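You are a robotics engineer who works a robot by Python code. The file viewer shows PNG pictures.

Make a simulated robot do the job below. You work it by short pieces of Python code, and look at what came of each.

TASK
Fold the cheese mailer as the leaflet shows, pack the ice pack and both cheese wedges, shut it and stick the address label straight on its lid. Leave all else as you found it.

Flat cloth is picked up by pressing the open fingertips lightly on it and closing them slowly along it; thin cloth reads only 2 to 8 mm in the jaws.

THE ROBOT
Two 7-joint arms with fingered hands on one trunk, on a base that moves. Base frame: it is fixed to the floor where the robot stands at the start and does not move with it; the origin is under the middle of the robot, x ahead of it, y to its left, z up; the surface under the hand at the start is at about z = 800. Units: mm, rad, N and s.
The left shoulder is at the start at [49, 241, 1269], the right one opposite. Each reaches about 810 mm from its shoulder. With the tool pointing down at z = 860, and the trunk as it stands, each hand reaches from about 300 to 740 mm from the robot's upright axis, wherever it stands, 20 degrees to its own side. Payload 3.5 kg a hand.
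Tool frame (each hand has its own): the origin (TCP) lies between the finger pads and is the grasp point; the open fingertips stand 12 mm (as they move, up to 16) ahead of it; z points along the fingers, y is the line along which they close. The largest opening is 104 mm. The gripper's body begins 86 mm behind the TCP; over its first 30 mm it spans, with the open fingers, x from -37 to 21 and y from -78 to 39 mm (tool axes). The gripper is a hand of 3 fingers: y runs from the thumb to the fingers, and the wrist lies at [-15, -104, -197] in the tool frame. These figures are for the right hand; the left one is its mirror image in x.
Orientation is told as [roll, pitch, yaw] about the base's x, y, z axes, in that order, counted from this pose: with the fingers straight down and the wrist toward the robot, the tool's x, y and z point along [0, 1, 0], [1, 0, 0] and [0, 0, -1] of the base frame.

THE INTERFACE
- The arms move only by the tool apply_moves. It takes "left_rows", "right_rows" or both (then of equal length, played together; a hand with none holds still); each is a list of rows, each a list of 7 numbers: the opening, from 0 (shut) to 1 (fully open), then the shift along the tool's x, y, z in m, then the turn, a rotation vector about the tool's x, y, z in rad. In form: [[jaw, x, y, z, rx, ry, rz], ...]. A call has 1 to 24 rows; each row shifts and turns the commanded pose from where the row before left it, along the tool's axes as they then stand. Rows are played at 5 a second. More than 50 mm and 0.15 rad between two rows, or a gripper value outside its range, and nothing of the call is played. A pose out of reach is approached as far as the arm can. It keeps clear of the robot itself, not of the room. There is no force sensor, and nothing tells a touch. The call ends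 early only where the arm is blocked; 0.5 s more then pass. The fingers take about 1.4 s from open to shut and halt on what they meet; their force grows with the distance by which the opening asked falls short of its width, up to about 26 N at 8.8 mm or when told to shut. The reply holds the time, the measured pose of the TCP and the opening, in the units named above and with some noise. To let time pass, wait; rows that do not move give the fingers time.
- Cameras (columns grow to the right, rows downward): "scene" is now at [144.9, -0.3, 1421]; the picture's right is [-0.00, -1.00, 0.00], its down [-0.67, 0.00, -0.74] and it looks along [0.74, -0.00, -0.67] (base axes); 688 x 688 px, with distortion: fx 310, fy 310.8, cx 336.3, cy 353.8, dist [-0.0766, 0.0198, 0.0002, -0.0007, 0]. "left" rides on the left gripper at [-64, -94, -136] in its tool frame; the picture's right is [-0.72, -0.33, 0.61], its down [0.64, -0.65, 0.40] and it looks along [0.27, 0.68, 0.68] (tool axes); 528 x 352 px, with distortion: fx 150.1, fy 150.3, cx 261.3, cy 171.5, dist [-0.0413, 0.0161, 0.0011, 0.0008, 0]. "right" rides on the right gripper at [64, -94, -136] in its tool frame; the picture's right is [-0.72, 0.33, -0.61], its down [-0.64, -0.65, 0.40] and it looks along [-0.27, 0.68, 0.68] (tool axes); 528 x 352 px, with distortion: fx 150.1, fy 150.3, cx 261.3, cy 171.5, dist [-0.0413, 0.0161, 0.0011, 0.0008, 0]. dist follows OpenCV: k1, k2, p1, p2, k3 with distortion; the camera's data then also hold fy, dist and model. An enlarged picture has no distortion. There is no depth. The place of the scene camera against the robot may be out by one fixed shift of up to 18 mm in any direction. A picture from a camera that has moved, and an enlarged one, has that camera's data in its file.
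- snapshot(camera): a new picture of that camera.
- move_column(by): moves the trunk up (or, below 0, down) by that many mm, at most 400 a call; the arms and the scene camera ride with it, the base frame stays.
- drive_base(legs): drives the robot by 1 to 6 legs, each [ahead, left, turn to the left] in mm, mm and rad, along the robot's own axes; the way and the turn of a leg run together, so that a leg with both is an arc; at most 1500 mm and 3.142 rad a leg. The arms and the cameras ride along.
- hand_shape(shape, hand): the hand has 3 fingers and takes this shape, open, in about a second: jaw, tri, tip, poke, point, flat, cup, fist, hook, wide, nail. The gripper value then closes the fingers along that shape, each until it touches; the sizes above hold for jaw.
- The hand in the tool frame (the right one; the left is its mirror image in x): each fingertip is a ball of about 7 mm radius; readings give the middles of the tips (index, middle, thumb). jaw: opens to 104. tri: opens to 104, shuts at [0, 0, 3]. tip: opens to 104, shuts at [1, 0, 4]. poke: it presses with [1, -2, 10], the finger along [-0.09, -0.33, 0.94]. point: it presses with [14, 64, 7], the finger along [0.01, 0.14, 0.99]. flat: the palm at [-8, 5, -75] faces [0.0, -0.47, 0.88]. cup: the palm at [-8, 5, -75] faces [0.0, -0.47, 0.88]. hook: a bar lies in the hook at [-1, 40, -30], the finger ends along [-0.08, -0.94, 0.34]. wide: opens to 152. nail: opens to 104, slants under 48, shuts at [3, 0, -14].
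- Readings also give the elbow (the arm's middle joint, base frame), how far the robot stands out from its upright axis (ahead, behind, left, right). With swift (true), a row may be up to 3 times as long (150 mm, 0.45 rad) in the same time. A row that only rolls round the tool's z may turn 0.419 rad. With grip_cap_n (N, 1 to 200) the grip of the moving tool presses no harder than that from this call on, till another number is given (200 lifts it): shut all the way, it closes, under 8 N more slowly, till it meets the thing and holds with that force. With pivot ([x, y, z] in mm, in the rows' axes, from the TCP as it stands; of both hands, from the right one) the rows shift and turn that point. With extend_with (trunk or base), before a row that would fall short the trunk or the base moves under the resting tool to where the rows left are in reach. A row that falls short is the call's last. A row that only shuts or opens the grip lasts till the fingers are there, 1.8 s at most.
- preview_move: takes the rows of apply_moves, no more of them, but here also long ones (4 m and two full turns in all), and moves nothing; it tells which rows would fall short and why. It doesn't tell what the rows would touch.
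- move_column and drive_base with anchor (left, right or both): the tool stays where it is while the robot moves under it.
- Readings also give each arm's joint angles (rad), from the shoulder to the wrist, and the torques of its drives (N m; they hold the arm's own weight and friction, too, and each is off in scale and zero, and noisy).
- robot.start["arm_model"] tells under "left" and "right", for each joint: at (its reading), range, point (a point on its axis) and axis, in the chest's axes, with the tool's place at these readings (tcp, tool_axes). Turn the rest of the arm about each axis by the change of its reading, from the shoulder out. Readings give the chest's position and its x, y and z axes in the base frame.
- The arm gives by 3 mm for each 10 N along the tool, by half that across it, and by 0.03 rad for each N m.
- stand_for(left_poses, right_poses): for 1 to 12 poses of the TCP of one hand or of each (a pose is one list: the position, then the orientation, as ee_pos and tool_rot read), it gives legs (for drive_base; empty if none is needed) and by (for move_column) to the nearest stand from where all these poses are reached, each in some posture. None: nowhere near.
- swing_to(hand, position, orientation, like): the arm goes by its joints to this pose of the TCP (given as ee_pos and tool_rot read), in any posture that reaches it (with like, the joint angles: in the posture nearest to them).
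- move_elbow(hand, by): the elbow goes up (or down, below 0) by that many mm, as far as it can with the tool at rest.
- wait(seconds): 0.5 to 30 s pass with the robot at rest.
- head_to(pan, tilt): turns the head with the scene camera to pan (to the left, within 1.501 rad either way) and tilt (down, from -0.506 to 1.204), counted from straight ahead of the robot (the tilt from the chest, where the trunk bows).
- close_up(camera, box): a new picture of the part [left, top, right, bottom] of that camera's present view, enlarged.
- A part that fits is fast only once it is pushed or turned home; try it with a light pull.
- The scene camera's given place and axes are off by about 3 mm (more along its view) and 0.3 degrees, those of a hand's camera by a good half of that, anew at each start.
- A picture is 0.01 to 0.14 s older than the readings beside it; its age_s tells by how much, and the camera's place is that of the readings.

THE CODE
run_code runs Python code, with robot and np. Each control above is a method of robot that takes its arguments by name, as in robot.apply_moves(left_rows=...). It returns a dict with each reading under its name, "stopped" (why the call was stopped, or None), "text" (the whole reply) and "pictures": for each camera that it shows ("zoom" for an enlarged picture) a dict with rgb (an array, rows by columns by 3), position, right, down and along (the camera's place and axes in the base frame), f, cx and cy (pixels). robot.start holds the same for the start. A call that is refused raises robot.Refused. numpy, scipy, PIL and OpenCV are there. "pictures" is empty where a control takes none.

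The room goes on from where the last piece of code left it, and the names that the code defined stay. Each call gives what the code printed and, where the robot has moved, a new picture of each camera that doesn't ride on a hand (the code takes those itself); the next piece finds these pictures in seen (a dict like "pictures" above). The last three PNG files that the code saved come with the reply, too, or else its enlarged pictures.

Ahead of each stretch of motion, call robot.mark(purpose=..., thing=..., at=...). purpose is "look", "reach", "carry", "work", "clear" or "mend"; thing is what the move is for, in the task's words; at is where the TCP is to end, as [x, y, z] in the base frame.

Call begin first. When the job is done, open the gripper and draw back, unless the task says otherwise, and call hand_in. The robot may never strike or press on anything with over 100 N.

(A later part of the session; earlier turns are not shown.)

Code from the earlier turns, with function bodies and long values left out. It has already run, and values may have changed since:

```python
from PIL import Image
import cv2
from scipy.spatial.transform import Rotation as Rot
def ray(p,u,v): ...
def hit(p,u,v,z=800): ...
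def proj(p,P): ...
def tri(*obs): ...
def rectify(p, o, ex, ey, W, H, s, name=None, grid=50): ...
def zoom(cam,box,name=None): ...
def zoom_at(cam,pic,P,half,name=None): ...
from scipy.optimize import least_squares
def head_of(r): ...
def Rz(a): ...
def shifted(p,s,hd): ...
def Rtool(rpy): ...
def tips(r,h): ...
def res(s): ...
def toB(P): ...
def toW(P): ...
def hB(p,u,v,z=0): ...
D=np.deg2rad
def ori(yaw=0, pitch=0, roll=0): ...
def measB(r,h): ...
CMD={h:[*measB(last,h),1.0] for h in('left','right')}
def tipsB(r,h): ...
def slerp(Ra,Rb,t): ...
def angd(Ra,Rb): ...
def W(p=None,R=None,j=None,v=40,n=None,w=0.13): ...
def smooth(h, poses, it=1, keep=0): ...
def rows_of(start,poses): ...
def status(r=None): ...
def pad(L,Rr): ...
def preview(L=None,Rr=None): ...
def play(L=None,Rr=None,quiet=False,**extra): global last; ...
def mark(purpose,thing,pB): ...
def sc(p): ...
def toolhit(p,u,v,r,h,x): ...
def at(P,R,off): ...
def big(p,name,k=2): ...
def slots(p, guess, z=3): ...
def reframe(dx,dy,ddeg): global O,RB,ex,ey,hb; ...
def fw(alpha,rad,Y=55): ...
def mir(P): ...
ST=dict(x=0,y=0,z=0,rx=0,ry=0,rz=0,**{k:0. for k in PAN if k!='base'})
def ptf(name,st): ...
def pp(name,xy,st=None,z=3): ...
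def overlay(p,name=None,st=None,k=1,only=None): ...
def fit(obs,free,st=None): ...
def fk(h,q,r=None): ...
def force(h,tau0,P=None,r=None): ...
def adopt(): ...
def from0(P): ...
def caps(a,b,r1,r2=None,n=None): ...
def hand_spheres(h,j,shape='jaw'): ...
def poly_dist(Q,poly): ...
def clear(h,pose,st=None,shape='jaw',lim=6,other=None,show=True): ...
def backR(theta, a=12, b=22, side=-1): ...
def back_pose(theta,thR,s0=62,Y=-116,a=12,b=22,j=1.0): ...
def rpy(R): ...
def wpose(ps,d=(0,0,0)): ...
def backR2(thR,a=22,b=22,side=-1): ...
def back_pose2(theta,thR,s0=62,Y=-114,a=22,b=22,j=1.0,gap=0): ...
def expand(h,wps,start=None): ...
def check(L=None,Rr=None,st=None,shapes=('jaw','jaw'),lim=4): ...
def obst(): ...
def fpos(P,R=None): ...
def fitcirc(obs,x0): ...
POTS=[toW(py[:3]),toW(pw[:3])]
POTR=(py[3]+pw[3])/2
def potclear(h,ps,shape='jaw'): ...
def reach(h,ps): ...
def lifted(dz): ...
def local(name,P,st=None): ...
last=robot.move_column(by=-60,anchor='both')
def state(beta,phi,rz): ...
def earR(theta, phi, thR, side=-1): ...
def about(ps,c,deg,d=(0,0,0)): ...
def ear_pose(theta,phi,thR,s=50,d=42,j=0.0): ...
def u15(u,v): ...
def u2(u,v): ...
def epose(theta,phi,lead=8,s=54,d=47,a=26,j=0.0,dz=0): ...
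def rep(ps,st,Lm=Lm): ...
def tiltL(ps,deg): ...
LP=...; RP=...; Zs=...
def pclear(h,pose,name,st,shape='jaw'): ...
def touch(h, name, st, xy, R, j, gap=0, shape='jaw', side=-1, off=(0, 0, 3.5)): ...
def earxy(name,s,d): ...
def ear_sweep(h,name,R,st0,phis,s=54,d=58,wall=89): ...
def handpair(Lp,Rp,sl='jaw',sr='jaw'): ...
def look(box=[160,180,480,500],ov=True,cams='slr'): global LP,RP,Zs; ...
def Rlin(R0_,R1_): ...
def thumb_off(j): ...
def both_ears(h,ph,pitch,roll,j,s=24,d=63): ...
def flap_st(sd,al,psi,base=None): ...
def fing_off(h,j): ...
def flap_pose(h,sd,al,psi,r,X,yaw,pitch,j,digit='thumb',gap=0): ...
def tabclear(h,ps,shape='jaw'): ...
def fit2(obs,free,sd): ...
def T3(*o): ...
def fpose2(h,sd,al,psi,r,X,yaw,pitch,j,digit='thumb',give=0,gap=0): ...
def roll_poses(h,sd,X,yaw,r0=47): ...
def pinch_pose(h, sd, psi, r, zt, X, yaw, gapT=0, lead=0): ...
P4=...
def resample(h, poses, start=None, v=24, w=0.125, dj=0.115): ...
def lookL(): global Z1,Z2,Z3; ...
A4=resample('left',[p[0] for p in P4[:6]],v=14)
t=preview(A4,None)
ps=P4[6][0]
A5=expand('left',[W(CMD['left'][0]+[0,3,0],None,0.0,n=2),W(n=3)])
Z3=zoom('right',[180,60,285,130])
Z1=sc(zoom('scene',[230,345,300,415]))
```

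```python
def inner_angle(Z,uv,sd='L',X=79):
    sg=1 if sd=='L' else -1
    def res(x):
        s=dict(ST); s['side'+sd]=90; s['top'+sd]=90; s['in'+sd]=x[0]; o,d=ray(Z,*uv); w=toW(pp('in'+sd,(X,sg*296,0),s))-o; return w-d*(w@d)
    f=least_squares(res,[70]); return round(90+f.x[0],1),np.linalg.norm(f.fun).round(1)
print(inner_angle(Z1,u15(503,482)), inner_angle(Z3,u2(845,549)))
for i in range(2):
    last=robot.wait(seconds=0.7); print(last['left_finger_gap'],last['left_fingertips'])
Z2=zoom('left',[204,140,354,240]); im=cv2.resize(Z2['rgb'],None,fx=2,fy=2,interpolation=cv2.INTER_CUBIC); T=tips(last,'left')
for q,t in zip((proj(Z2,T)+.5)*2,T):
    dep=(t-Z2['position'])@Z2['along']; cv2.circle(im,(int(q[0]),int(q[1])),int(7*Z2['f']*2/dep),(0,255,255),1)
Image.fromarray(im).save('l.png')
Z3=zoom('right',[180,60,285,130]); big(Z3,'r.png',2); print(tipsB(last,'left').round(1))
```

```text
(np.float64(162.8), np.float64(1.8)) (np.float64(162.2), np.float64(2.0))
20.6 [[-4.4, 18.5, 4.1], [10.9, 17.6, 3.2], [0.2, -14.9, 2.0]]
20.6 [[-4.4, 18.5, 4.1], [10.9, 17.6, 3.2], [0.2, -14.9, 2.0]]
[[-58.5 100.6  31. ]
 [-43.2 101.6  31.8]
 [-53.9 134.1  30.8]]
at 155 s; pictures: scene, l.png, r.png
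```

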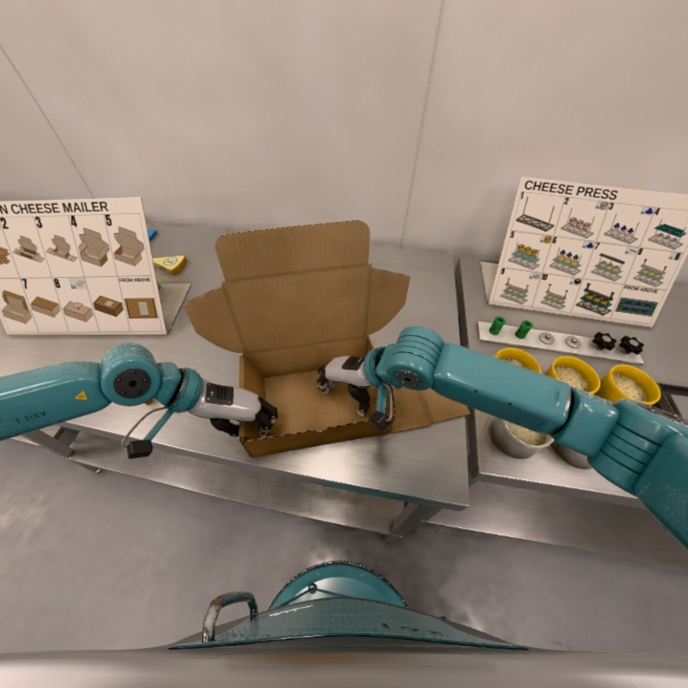

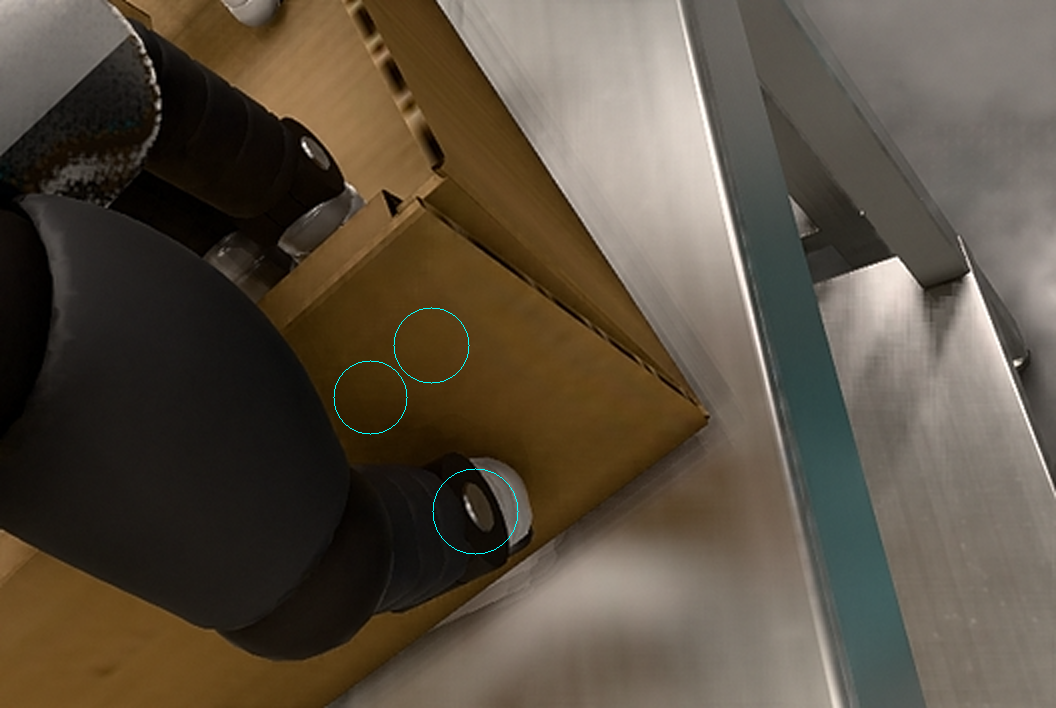

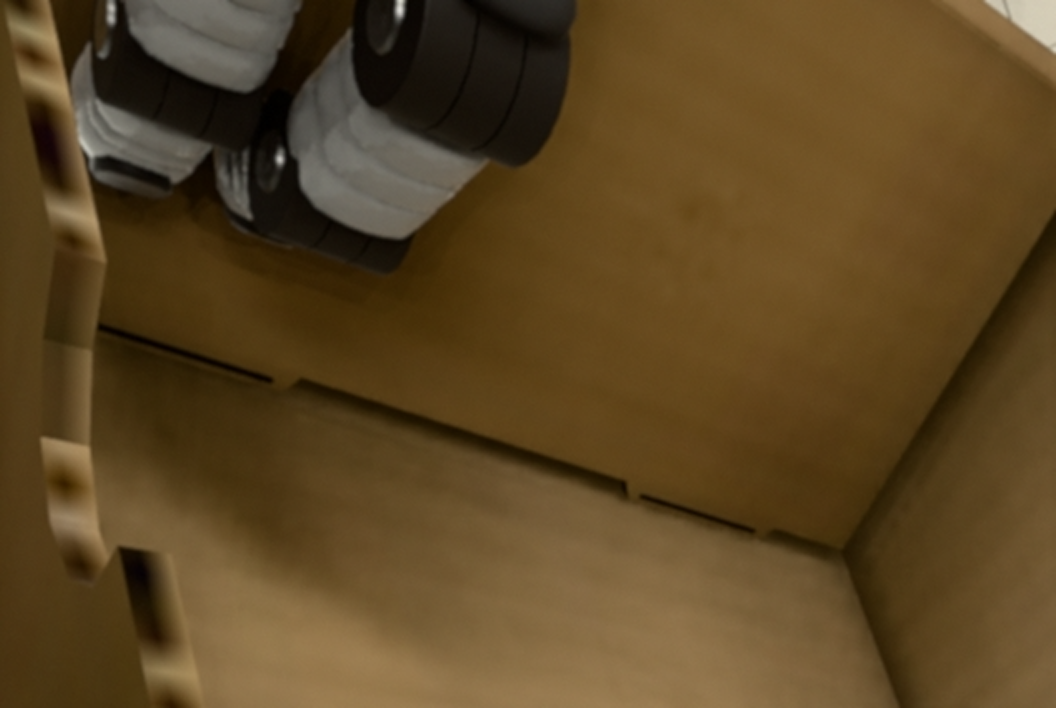

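```python
c=CMD['left']; pt0=np.rad2deg(np.arcsin(c[1][2,1])); print('pitch',pt0)
def pitched(ps,deg,about_off,d=(0,0,0)):
    P=ps[0]+ps[1]@np.array(about_off,float); R=ps[1]@Rot.from_euler('x',-D(deg)).as_matrix()
    return [P-R@np.array(about_off,float)+np.array(d),R,ps[2]]
q1=pitched(c,5,(0,-17,3),(0,1.5,0)); q2=pitched(c,9,(0,-17,3),(0,4,0.5)); print(q2[0],np.rad2deg(np.arcsin(q2[1][2,1])))
A5=expand('left',[W(*q1,n=2),W(*q2,n=2),W(n=3)])
mark('work','left inner wall of the mailer',A5[-1][0]); play(A5,None)
Z3=zoom('right',[180,60,285,130]); big(Z3,'r.png',2)
Z1=sc(zoom('scene',[230,345,300,415])); big(Z1,'s.png',1.5); print(last['left_fingertips'],tipsB(last,'left').round(1))
```

```text
pitch 3.546423515011441
[-56.5  126.08  36.37] 12.546423515011442
left tcp [-55.86 125.08  36.2 ] err [ 0.64 -1.   -0.17] rot err deg [ 0.17 -0.17 -0.02] gap 13.9 q [ 0.96  1.08 -1.38  1.93 -1.34  0.59  2.18]
right tcp [ -8.07 -56.91  14.  ] err [3.93 1.09 7.  ] rot err deg [ 1.34 -1.35  0.15] gap 66.5 q [ 0.96  0.44 -1.27  1.68  0.77 -0.95  0.24]
[[-6.6, 11.0, 2.5], [11.0, 11.3, 2.1], [-0.5, -8.1, 0.8]] [[-62.5 113.8  36.1]
 [-44.9 113.6  36.6]
 [-56.3 132.8  33.7]]
at 158 s; pictures: scene, r.png, s.png
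```

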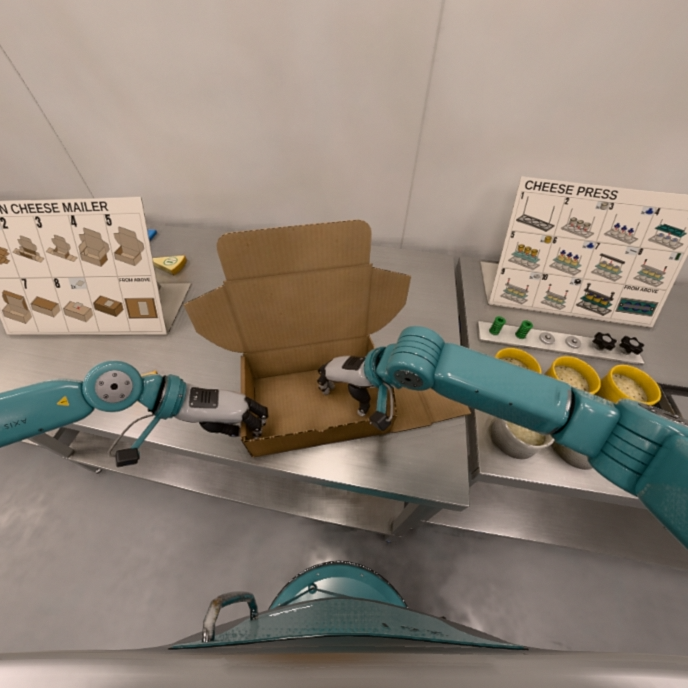

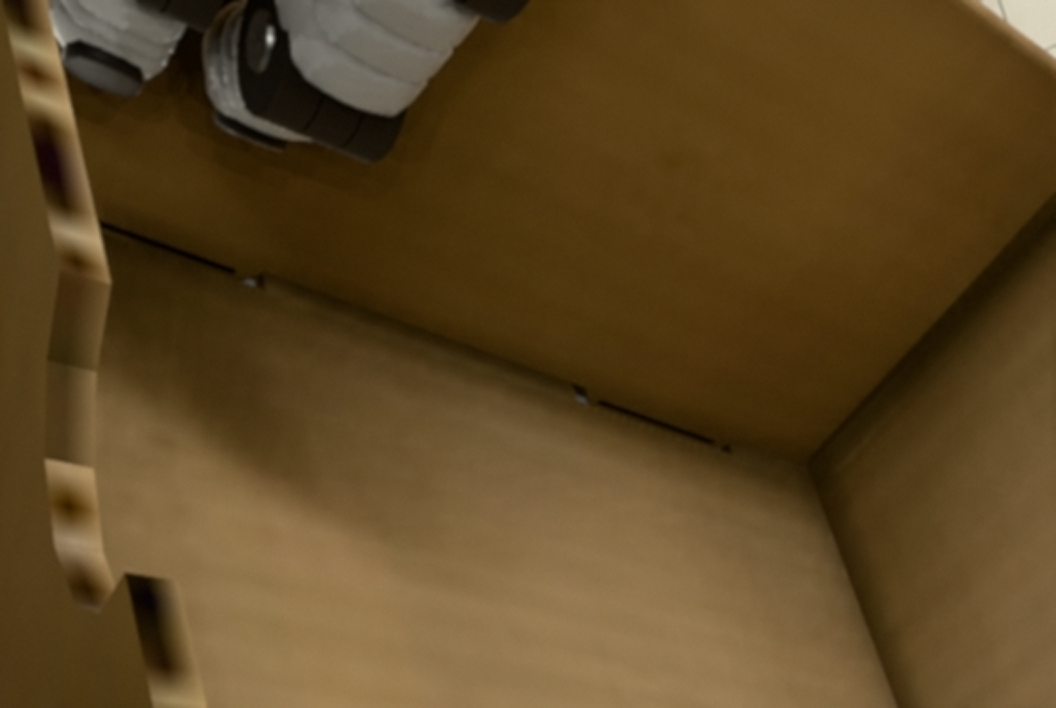

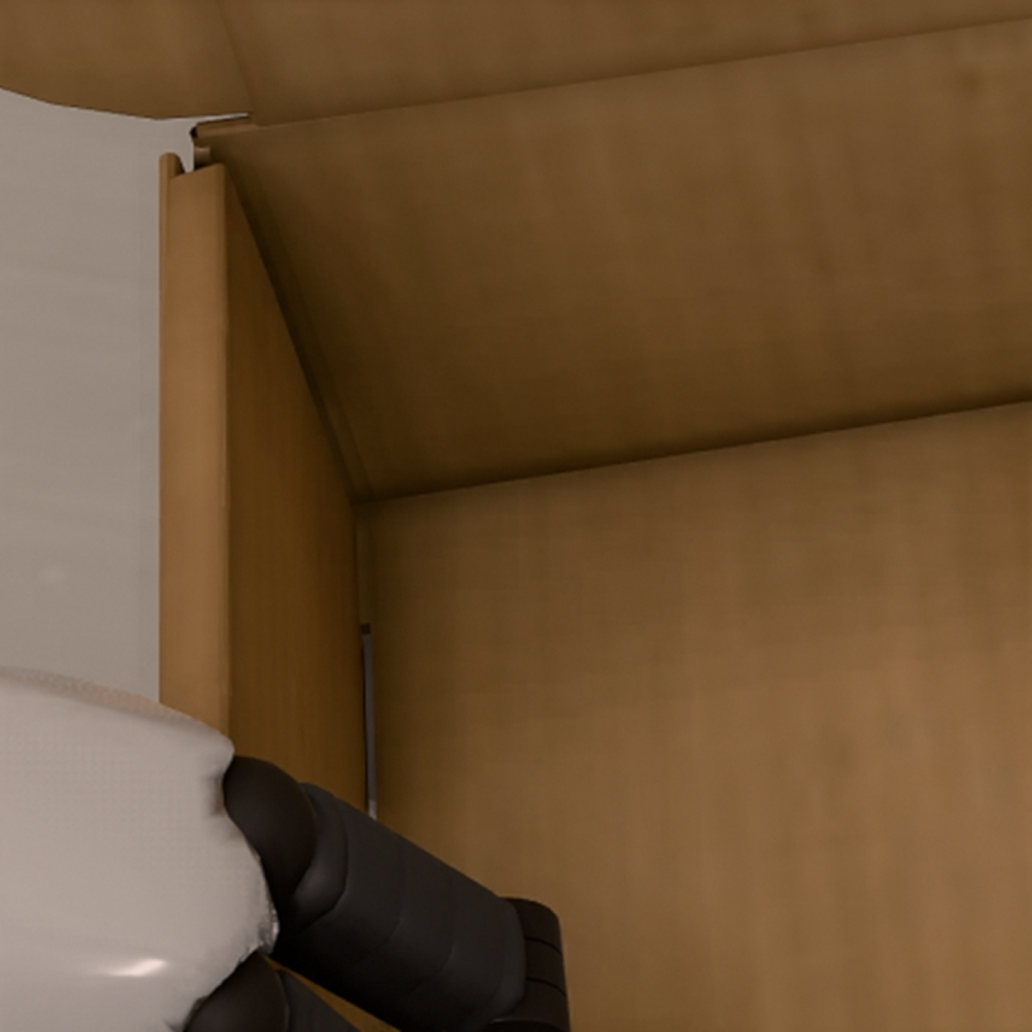

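```python
c=CMD['left']
q1=pitched(c,-6,(0,-12,3),(0,0,-3)); q2=pitched(c,-11,(0,-12,3),(0,0.5,-7))
A5=expand('left',[W(*q1,n=2),W(*q2,n=2),W(n=1)])
mark('work','left inner wall of the mailer',A5[-1][0]); play(A5,None)
Z3=zoom('right',[180,60,285,130]); big(Z3,'r.png',2)
Z1=sc(zoom('scene',[230,345,300,415])); big(Z1,'s.png',1.5); print(last['left_fingertips'],tipsB(last,'left').round(1))
```

```text
left tcp [-55.63 122.54  32.9 ] err [ 0.87 -3.18  5.74] rot err deg [-0.23 -0.11 -0.05] gap 12.6 q [ 1.12  1.02 -1.5   1.97 -1.65  0.7   2.55]
right tcp [ -8.35 -57.06  13.8 ] err [3.65 0.94 6.8 ] rot err deg [ 1.18 -1.35 -0.07] gap 66.6 q [ 0.96  0.44 -1.27  1.68  0.77 -0.95  0.24]
[[-6.7, 10.0, 2.2], [11.1, 11.1, 1.3], [-0.5, -8.1, 0.8]] [[-62.3 112.5  31. ]
 [-44.5 111.4  32. ]
 [-56.1 130.6  31.8]]
at 159 s; pictures: scene, r.png, s.png
```

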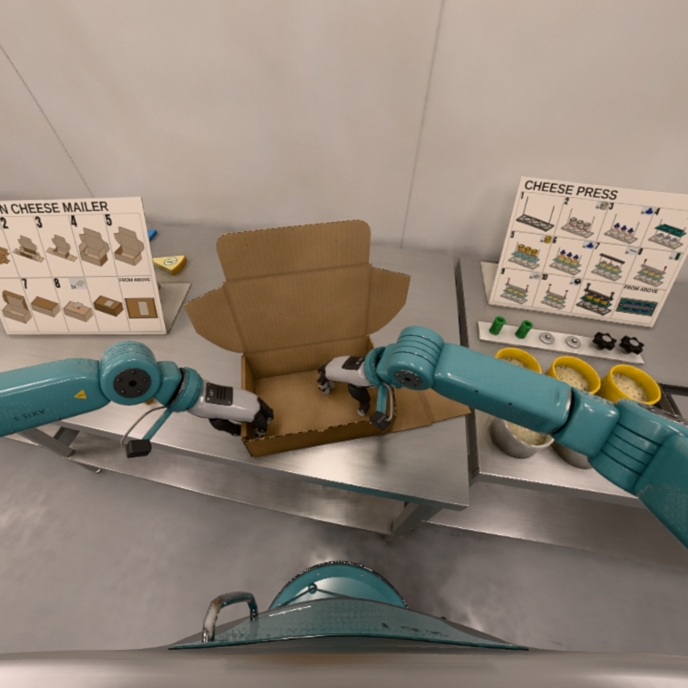

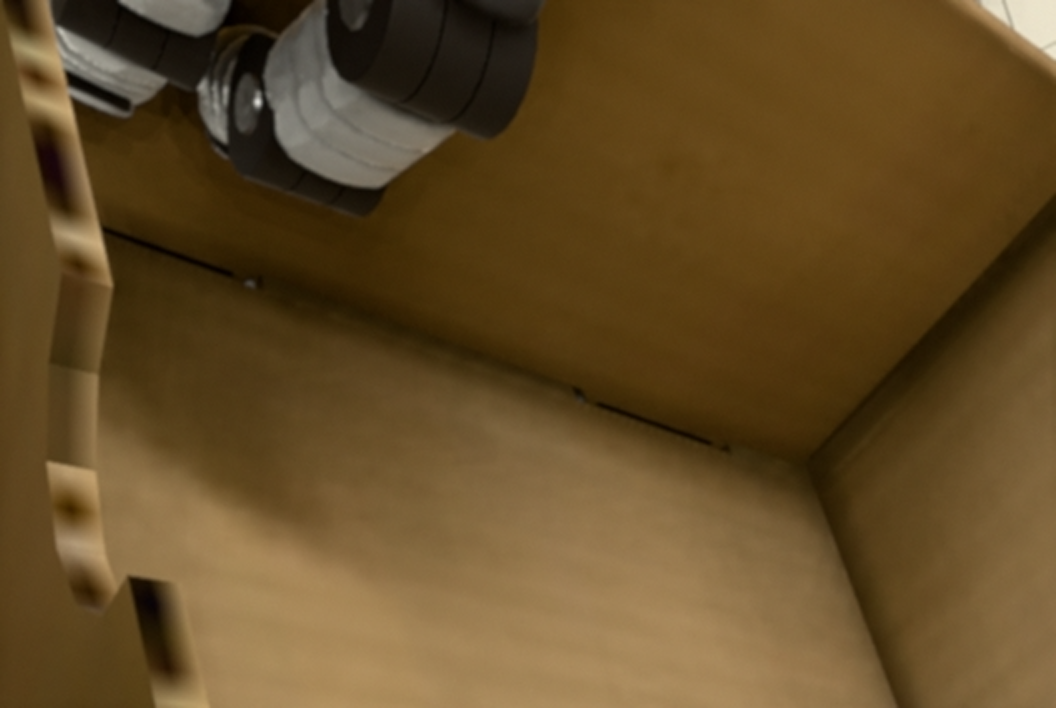

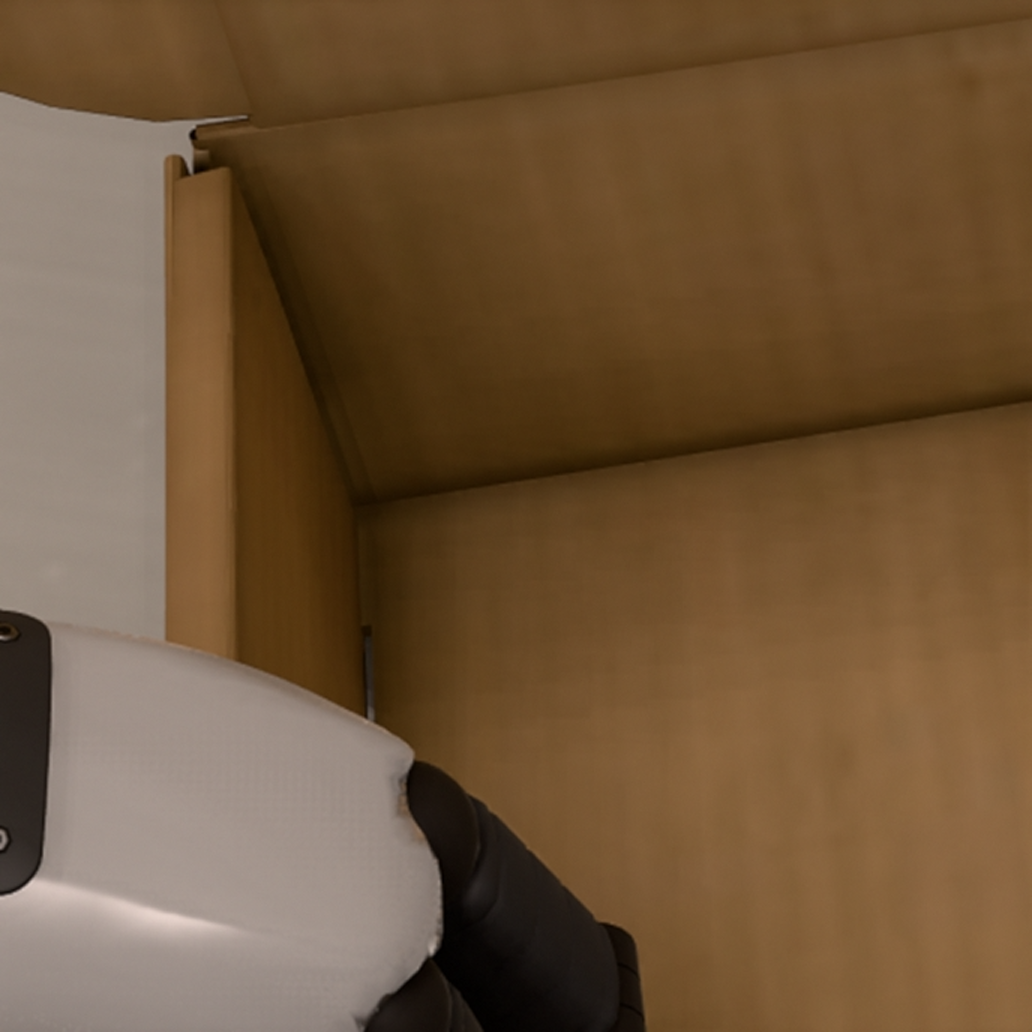

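```python
c=CMD['left']
A5=expand('left',[W(c[0]+[0,-1.5,5],n=1),W(j=0.3,n=1),W(n=1)])
mark('work','left inner wall of the mailer',A5[-1][0]); play(A5,None)
Z3=zoom('right',[180,60,285,130]); big(Z3,'r.png',2)
Z1=sc(zoom('scene',[230,345,300,415])); big(Z1,'s.png',1.5); print(last['left_fingertips'],tipsB(last,'left').round(1))
```

```text
left tcp [-54.39 123.44  31.4 ] err [ 2.11 -0.79 -0.76] rot err deg [ 0.06 -0.   -0.17] gap 32.2 q [ 1.12  1.01 -1.5   1.97 -1.65  0.71  2.55]
right tcp [ -8.28 -56.99  13.8 ] err [3.72 1.01 6.8 ] rot err deg [ 1.18 -1.18  0.15] gap 66.6 q [ 0.96  0.44 -1.27  1.68  0.77 -0.95  0.24]
[[-5.3, 23.0, 4.4], [11.3, 22.7, 4.3], [-0.4, -23.7, 2.1]] [[-59.8 100.3  27.6]
 [-43.2 100.6  27.7]
 [-54.7 147.1  28.7]]
at 162 s; pictures: scene, r.png, s.png
```

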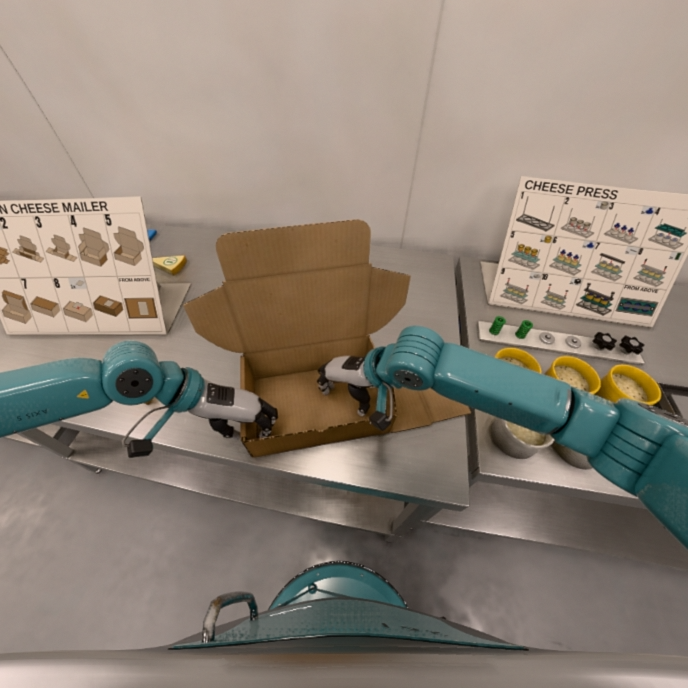

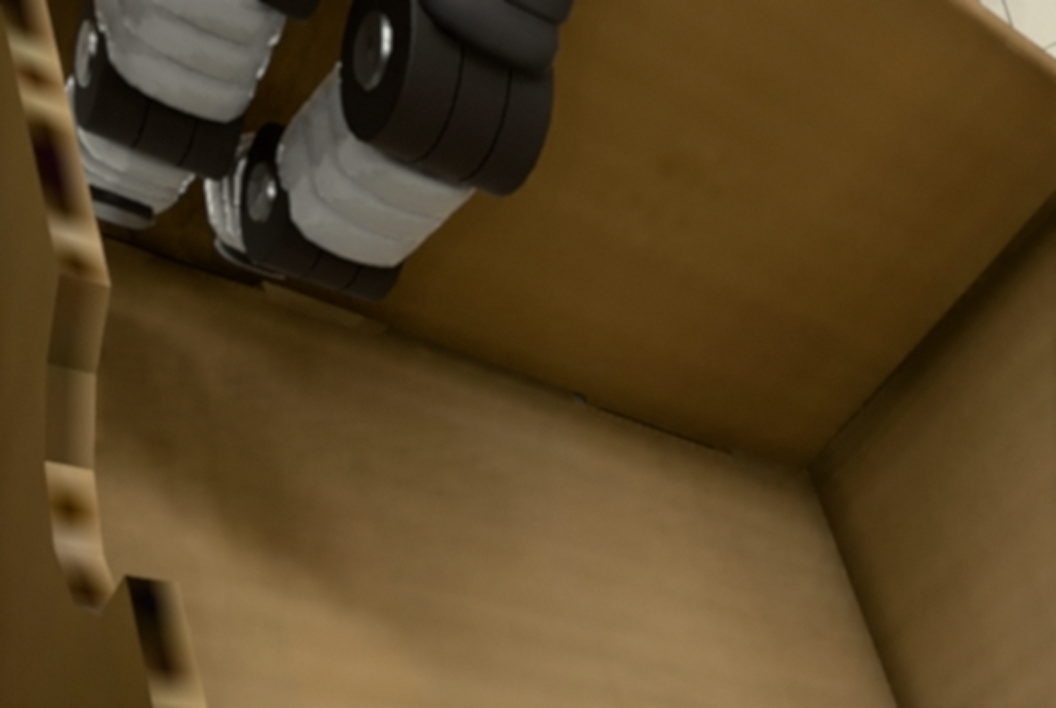

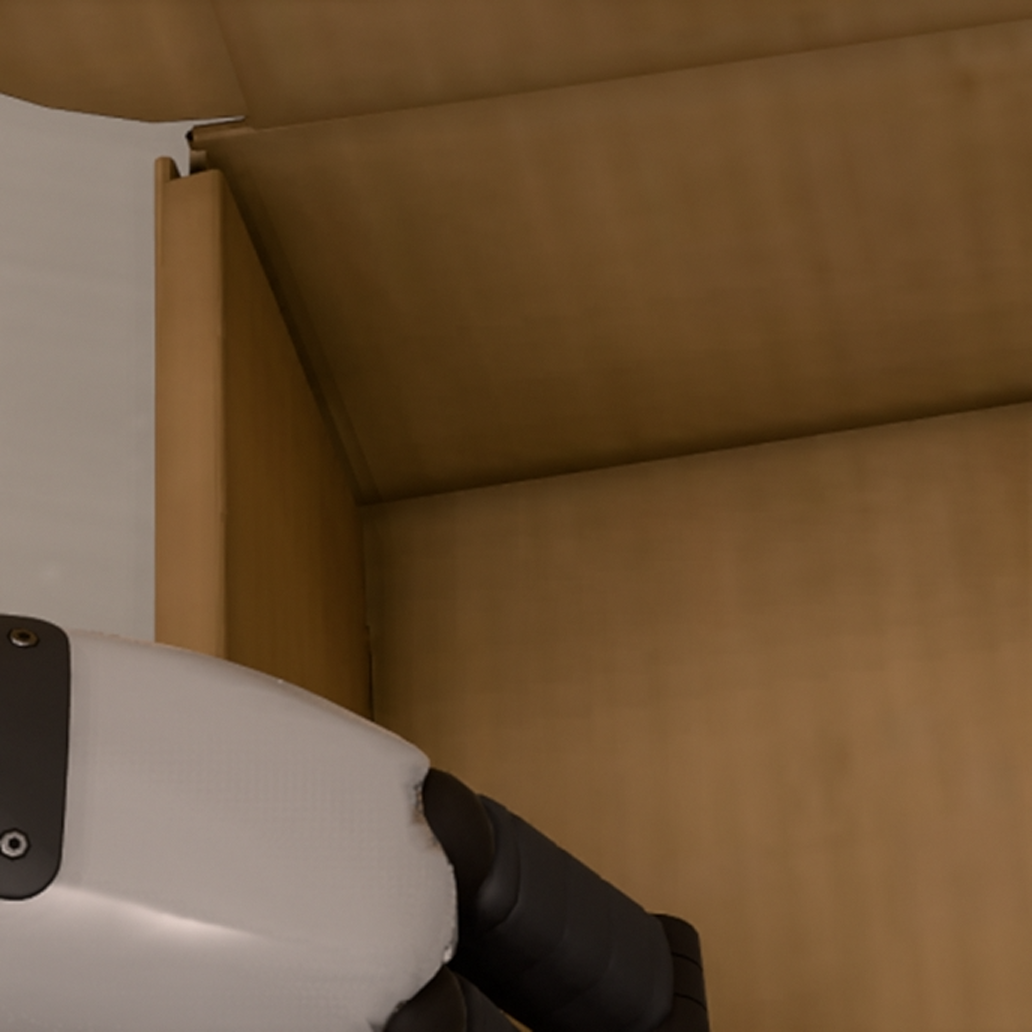

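```python
ST.update(sideL=90,topL=82,inL=98,feL=90,beL=90,front=87,back=86.5,x=-1,y=0)
cL=[np.array([-56.5,125,31.]),CMD['left'][1],0.0]; cR=[CMD['right'][0]+[0,0,3.5],CMD['right'][1],0.66]
piv=np.array([-56,124,0.]); dd=np.array([0.366,0.931,0])*55
N=7; Lm_=[about(cL,piv,-30*t,dd*min(1,1.4*t)) for t in np.linspace(0,1,N+1)[1:]]; Rm_=[about(cR,piv,-30*t,dd*min(1,1.4*t)) for t in np.linspace(0,1,N+1)[1:]]
t=preview(Lm_,Rm_)
A,Bq=from0([-285,-238,0])[:2],from0([-151,381,0])[:2]; tt=(Bq-A)/np.linalg.norm(Bq-A); nn=np.array([-tt[1],tt[0]])
for t_ in (0.5,0.75,1):
    f=lambda P: about([np.array([*P,0.]),np.eye(3),0],piv,-30*t_,dd*min(1,1.4*t_))[0][:2]
    print([(P,f(P).round(),round((f(P)-A)@nn)) for P in [(-79,-296),(-86,-129),(-86,131),(0,0)]], 'pots',[round(min(np.linalg.norm(f(P)-toB(c)[:2]) for P in [(79,-296),(45,-299),(0,-296)])-POTR) for c in POTS])
```

```text
7 rows: every row is in reach
left fingertips at the last pose, as now bent (base frame): [[641.0, -754.0, 827.0], [658.0, -751.0, 827.0], [637.0, -707.0, 828.0]]
right fingertips at the last pose, as now bent (base frame): [[743.0, -862.0, 804.0], [757.0, -871.0, 805.0], [702.0, -933.0, 807.0]]
[((-79, -296), array([-173., -240.]), -65), ((-86, -129), array([-136.,  -77.]), -39), ((-86, 131), array([-69., 174.]), -9), ((0, 0), array([-20.,  26.]), -109)] pots [75, 60]
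[((-79, -296), array([-218., -204.]), -10), ((-86, -129), array([-160.,  -47.]), -5), ((-86, 131), array([-61., 193.]), -10), ((0, 0), array([-32.,  39.]), -94)] pots [98, 63]
[((-79, -296), array([-266., -177.]), 45), ((-86, -129), array([-188.,  -29.]), 27), ((-86, 131), array([-58., 196.]), -11), ((0, 0), array([-49.,  40.]), -77)] pots [132, 56]
at 162 s; pictures: scene
```

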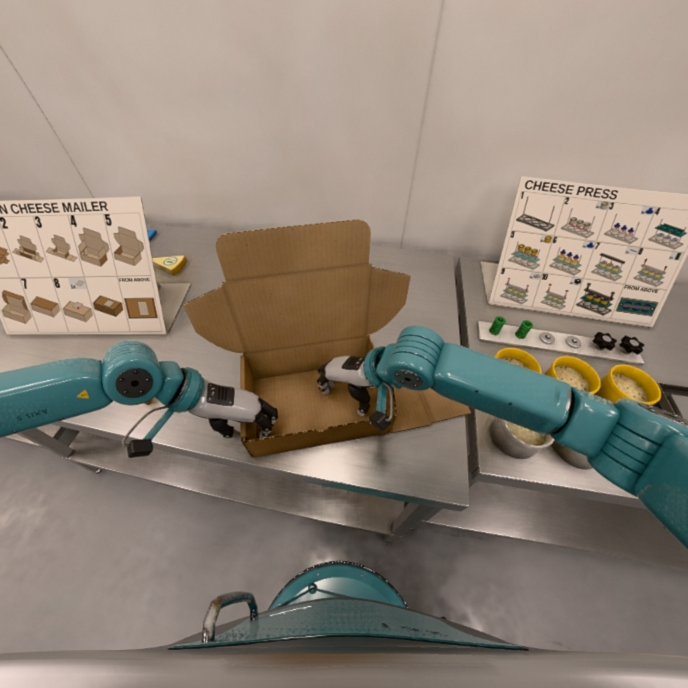

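```python
mark('reach','left side wall of the mailer',cL[0]); play(expand('left',[W(cL[0],None,0.15,n=1),W(j=0.0,n=1)]),expand('right',[W(cR[0],n=1),W(n=1)]),grip_cap_n=16)
ts=[0.06,0.18,0.33,0.5,0.66,0.8,0.92,1]
Lm_=[about(cL,piv,-30*t,dd*min(1,1.4*t)) for t in ts]; Rm_=[about(cR,piv,-30*t,dd*min(1,1.4*t)) for t in ts]
mark('carry','mailer',Lm_[-1][0]); play(Lm_,Rm_)
c=about([np.array([ST['x'],ST['y'],0.]),np.eye(3),0],piv,-30,dd)[0]; ST.update(x=c[0],y=c[1],rz=-30)
look([170,230,490,550])
```

```text
left tcp [-53.74 122.96  29.2 ] err [ 2.76 -2.04 -1.8 ] rot err deg [ 0.06 -0.   -0.11] gap 4.3 q [ 1.11  1.01 -1.5   1.97 -1.66  0.7   2.55]
right tcp [-10.85 -56.36  14.7 ] err [1.15 1.64 4.2 ] rot err deg [ 1.23 -1.06  0.1 ] gap 67.6 q [ 0.96  0.44 -1.27  1.69  0.77 -0.96  0.24]
left tcp [-33.05 174.81  30.  ] err [ 2.75 -1.51 -1.  ] rot err deg [-0.33  0.46  0.43] gap 4.3 q [ 1.14  0.96 -1.42  1.66 -1.21  1.12  1.7 ]
right tcp [-84.69  -2.1   15.3 ] err [4.07 2.31 4.8 ] rot err deg [ 0.45 -1.44  0.02] gap 69.5 q [ 0.7   0.26 -1.28  1.96  0.12 -1.46  0.96]
at 165 s; pictures: scene, s.png, l.png, r.png
```

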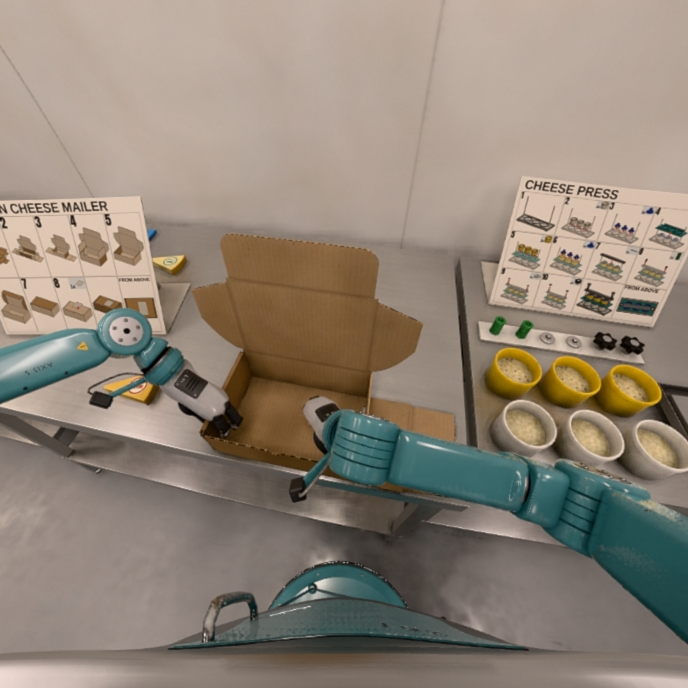

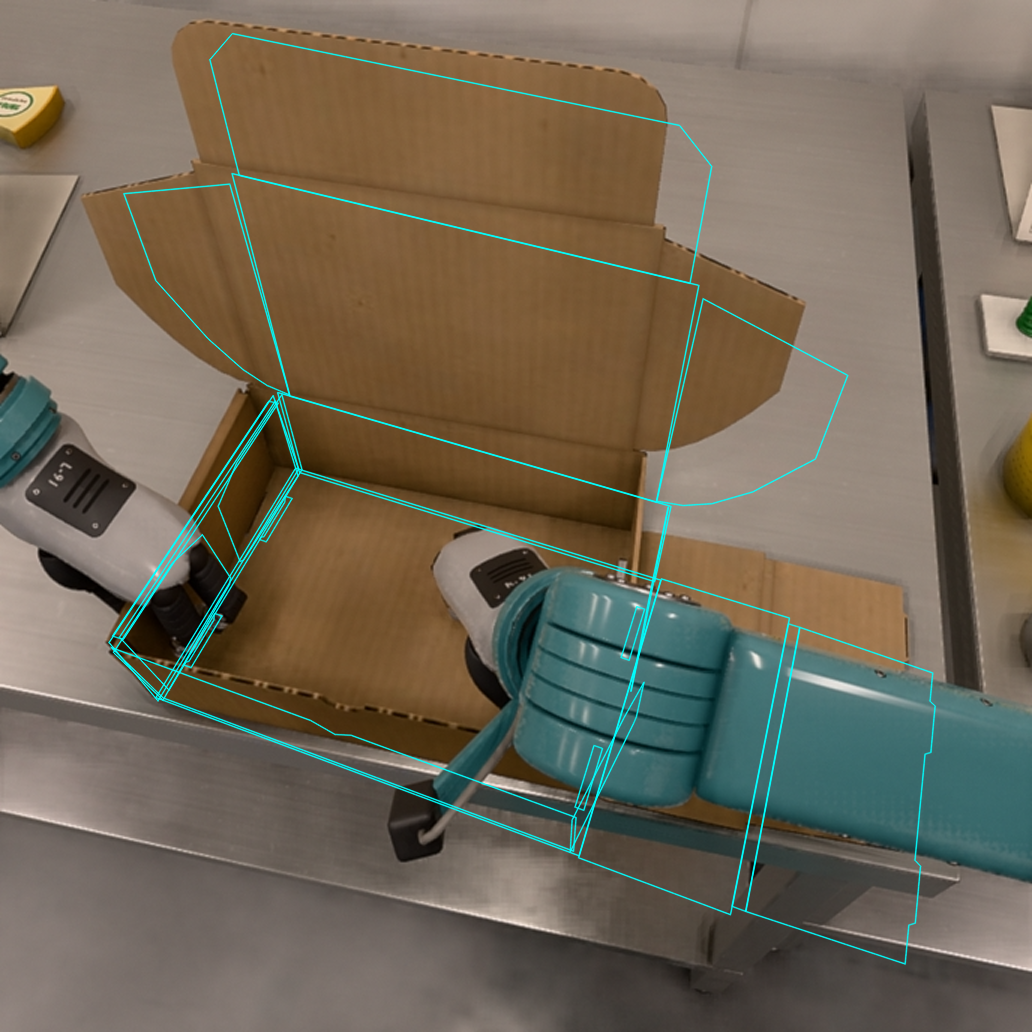

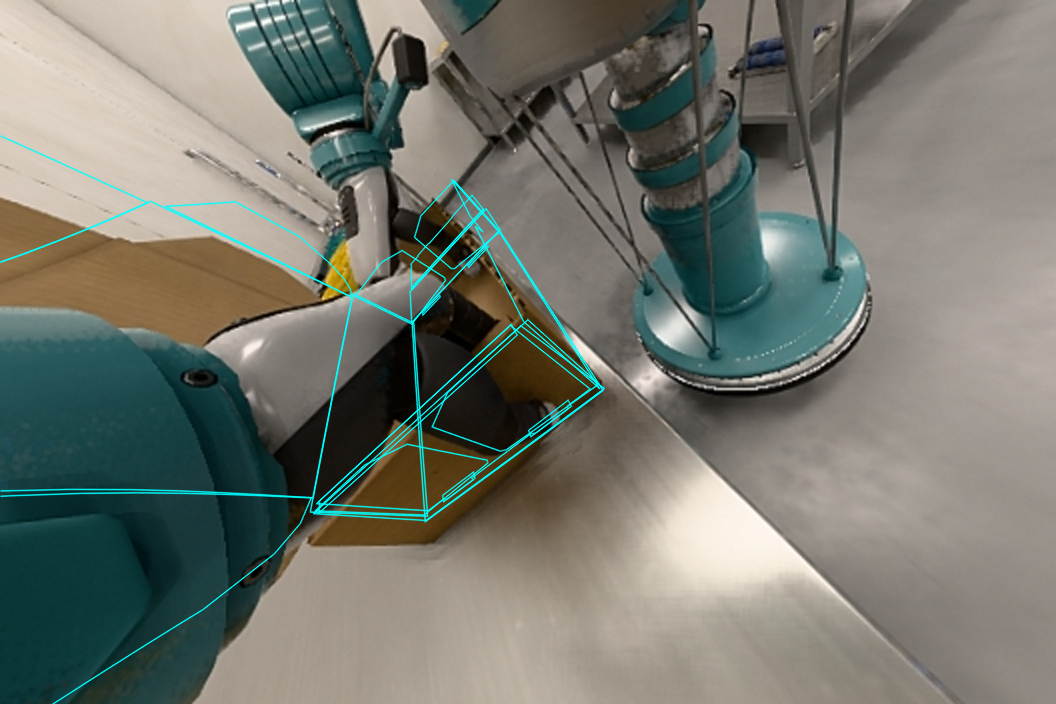

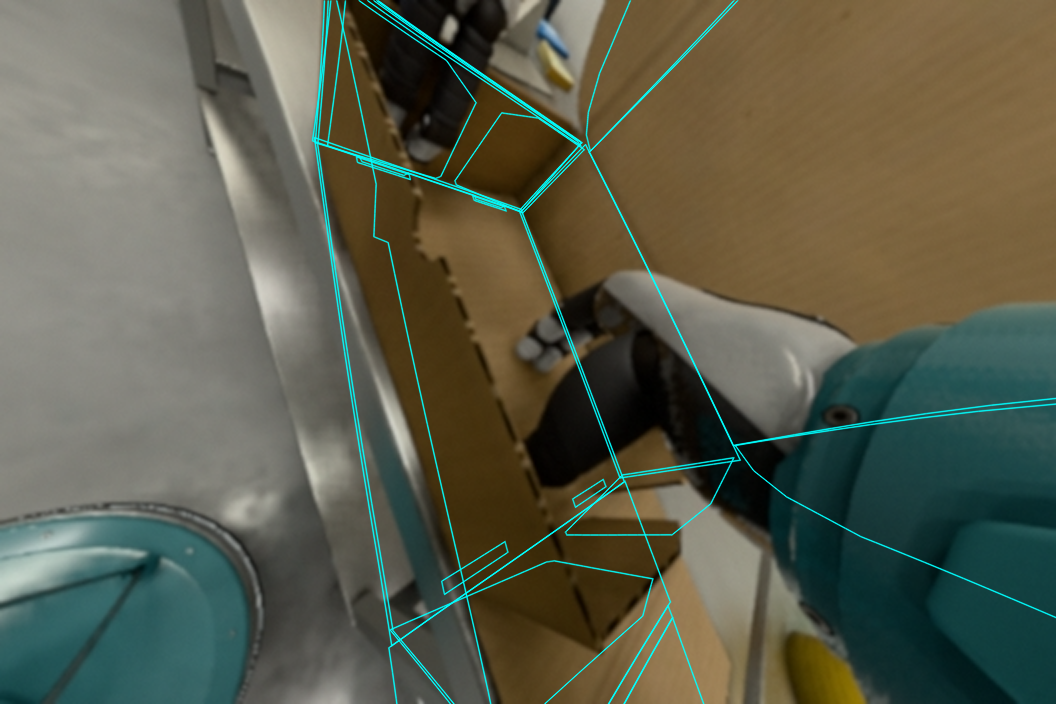

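```python
obs=[(Zs,u15(193,162),'lid',(331,117)),(Zs,u15(665,226),'lid',(331,-117)),(Zs,u15(82,197),'wingL',(300,190)),(Zs,u15(804,304),'wingR',(300,-190)),
(Zs,u15(902,586),'inR',(79,-296)),(Zs,u15(765,551),'sideR',(86,-210)),(Zs,u15(646,451),'back',(167,-125.5,1.5)),(Zs,u15(247,384),'back',(167,125.5,1.5)),(Zs,u15(110,645),'sideL',(-86,210,0)),(Zs,u15(333,703),'front',(-154,0,1.5)),
(LP,u2(437,543),'base',(86,130.5,0)),(LP,u2(308,544),'sideL',(86,210,0)),(RP,u2(598,648),'front',(-165,-125.5,1.5))]
fit(obs,['x','y','rz','back','lid','front'])
print(local('base',tipsB(last,'right')).round(1))
overlay(Zs,'s.png',k=1.5); overlay(RP,'r.png',k=2)
```

```text
{'x': -34.2, 'y': 42.3, 'rz': -22.6, 'back': 84.9, 'lid': 0.9, 'front': 88.3} res [0.61 1.29 1.31 2.05 1.39 1.66 0.55 0.49 2.97 8.79 4.71 4.47 0.92]
[[  0.1 -31.7  11.3]
 [ 12.2 -43.9  11.6]
 [-63.7 -85.3  12.1]]
at 165 s; pictures: s.png, r.png
```

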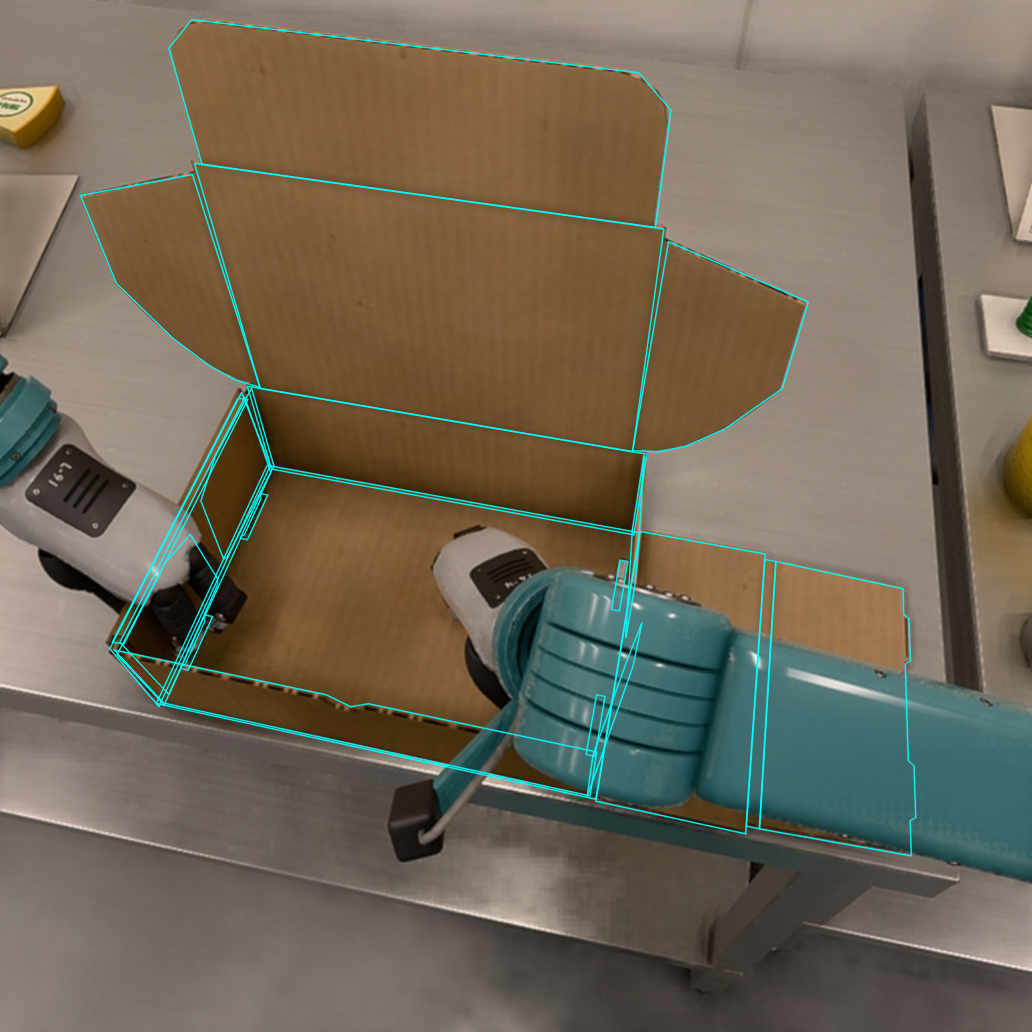

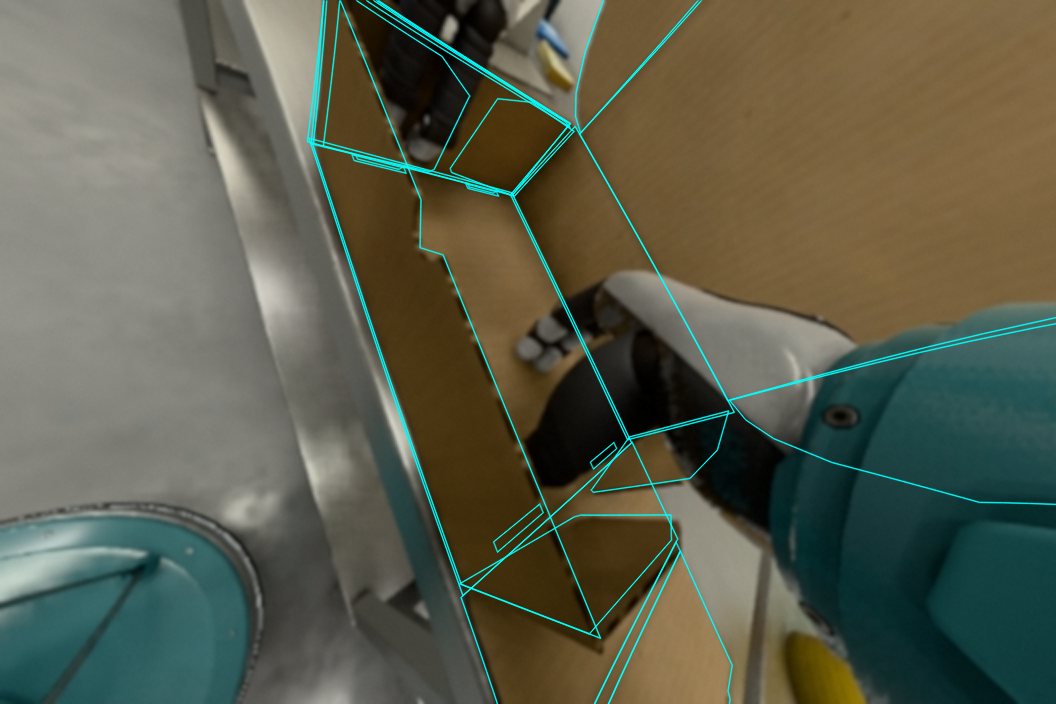

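```python
c=CMD['right']; dx=Rz(D(-27))@np.array([-1,0,0.])
A=expand('right',[W(c[0]+[0,0,11]+4*dx,n=1),W(c[0]+[0,0,12]+20*dx,n=1),W(c[0]+[0,0,12]+33*dx,n=1),W(c[0]+[0,0,12]+41*dx,n=1)])
t=preview(None,A)
if 'every row is in reach' in t:
    mark('work','mailer',A[-1][0]); play(None,A)
    c=about([np.array([ST['x'],ST['y'],0.]),np.eye(3),0],[-36,176,0],-7.6)[0]; ST.update(x=c[0],y=c[1],rz=-30.2)
    look([170,230,490,550],cams='sr')
```

```text
4 rows: every row is in reach
right fingertips at the last pose, as now bent (base frame): [[704.0, -872.0, 816.0], [719.0, -879.0, 816.0], [662.0, -944.0, 819.0]]
left tcp [-32.7  174.89  30.3 ] err [ 3.1  -1.43 -0.7 ] rot err deg [-0.15  0.42 -0.15] gap 4.2 q [ 1.14  0.95 -1.42  1.65 -1.21  1.12  1.7 ]
right tcp [-124.9    13.31   21.7 ] err [ 0.39 -0.89 -0.8 ] rot err deg [ 0.09  0.13 -0.1 ] gap 68.3 q [ 0.67  0.23 -1.34  2.05  0.07 -1.58  1.01]
at 167 s; pictures: scene, s.png, r.png
```

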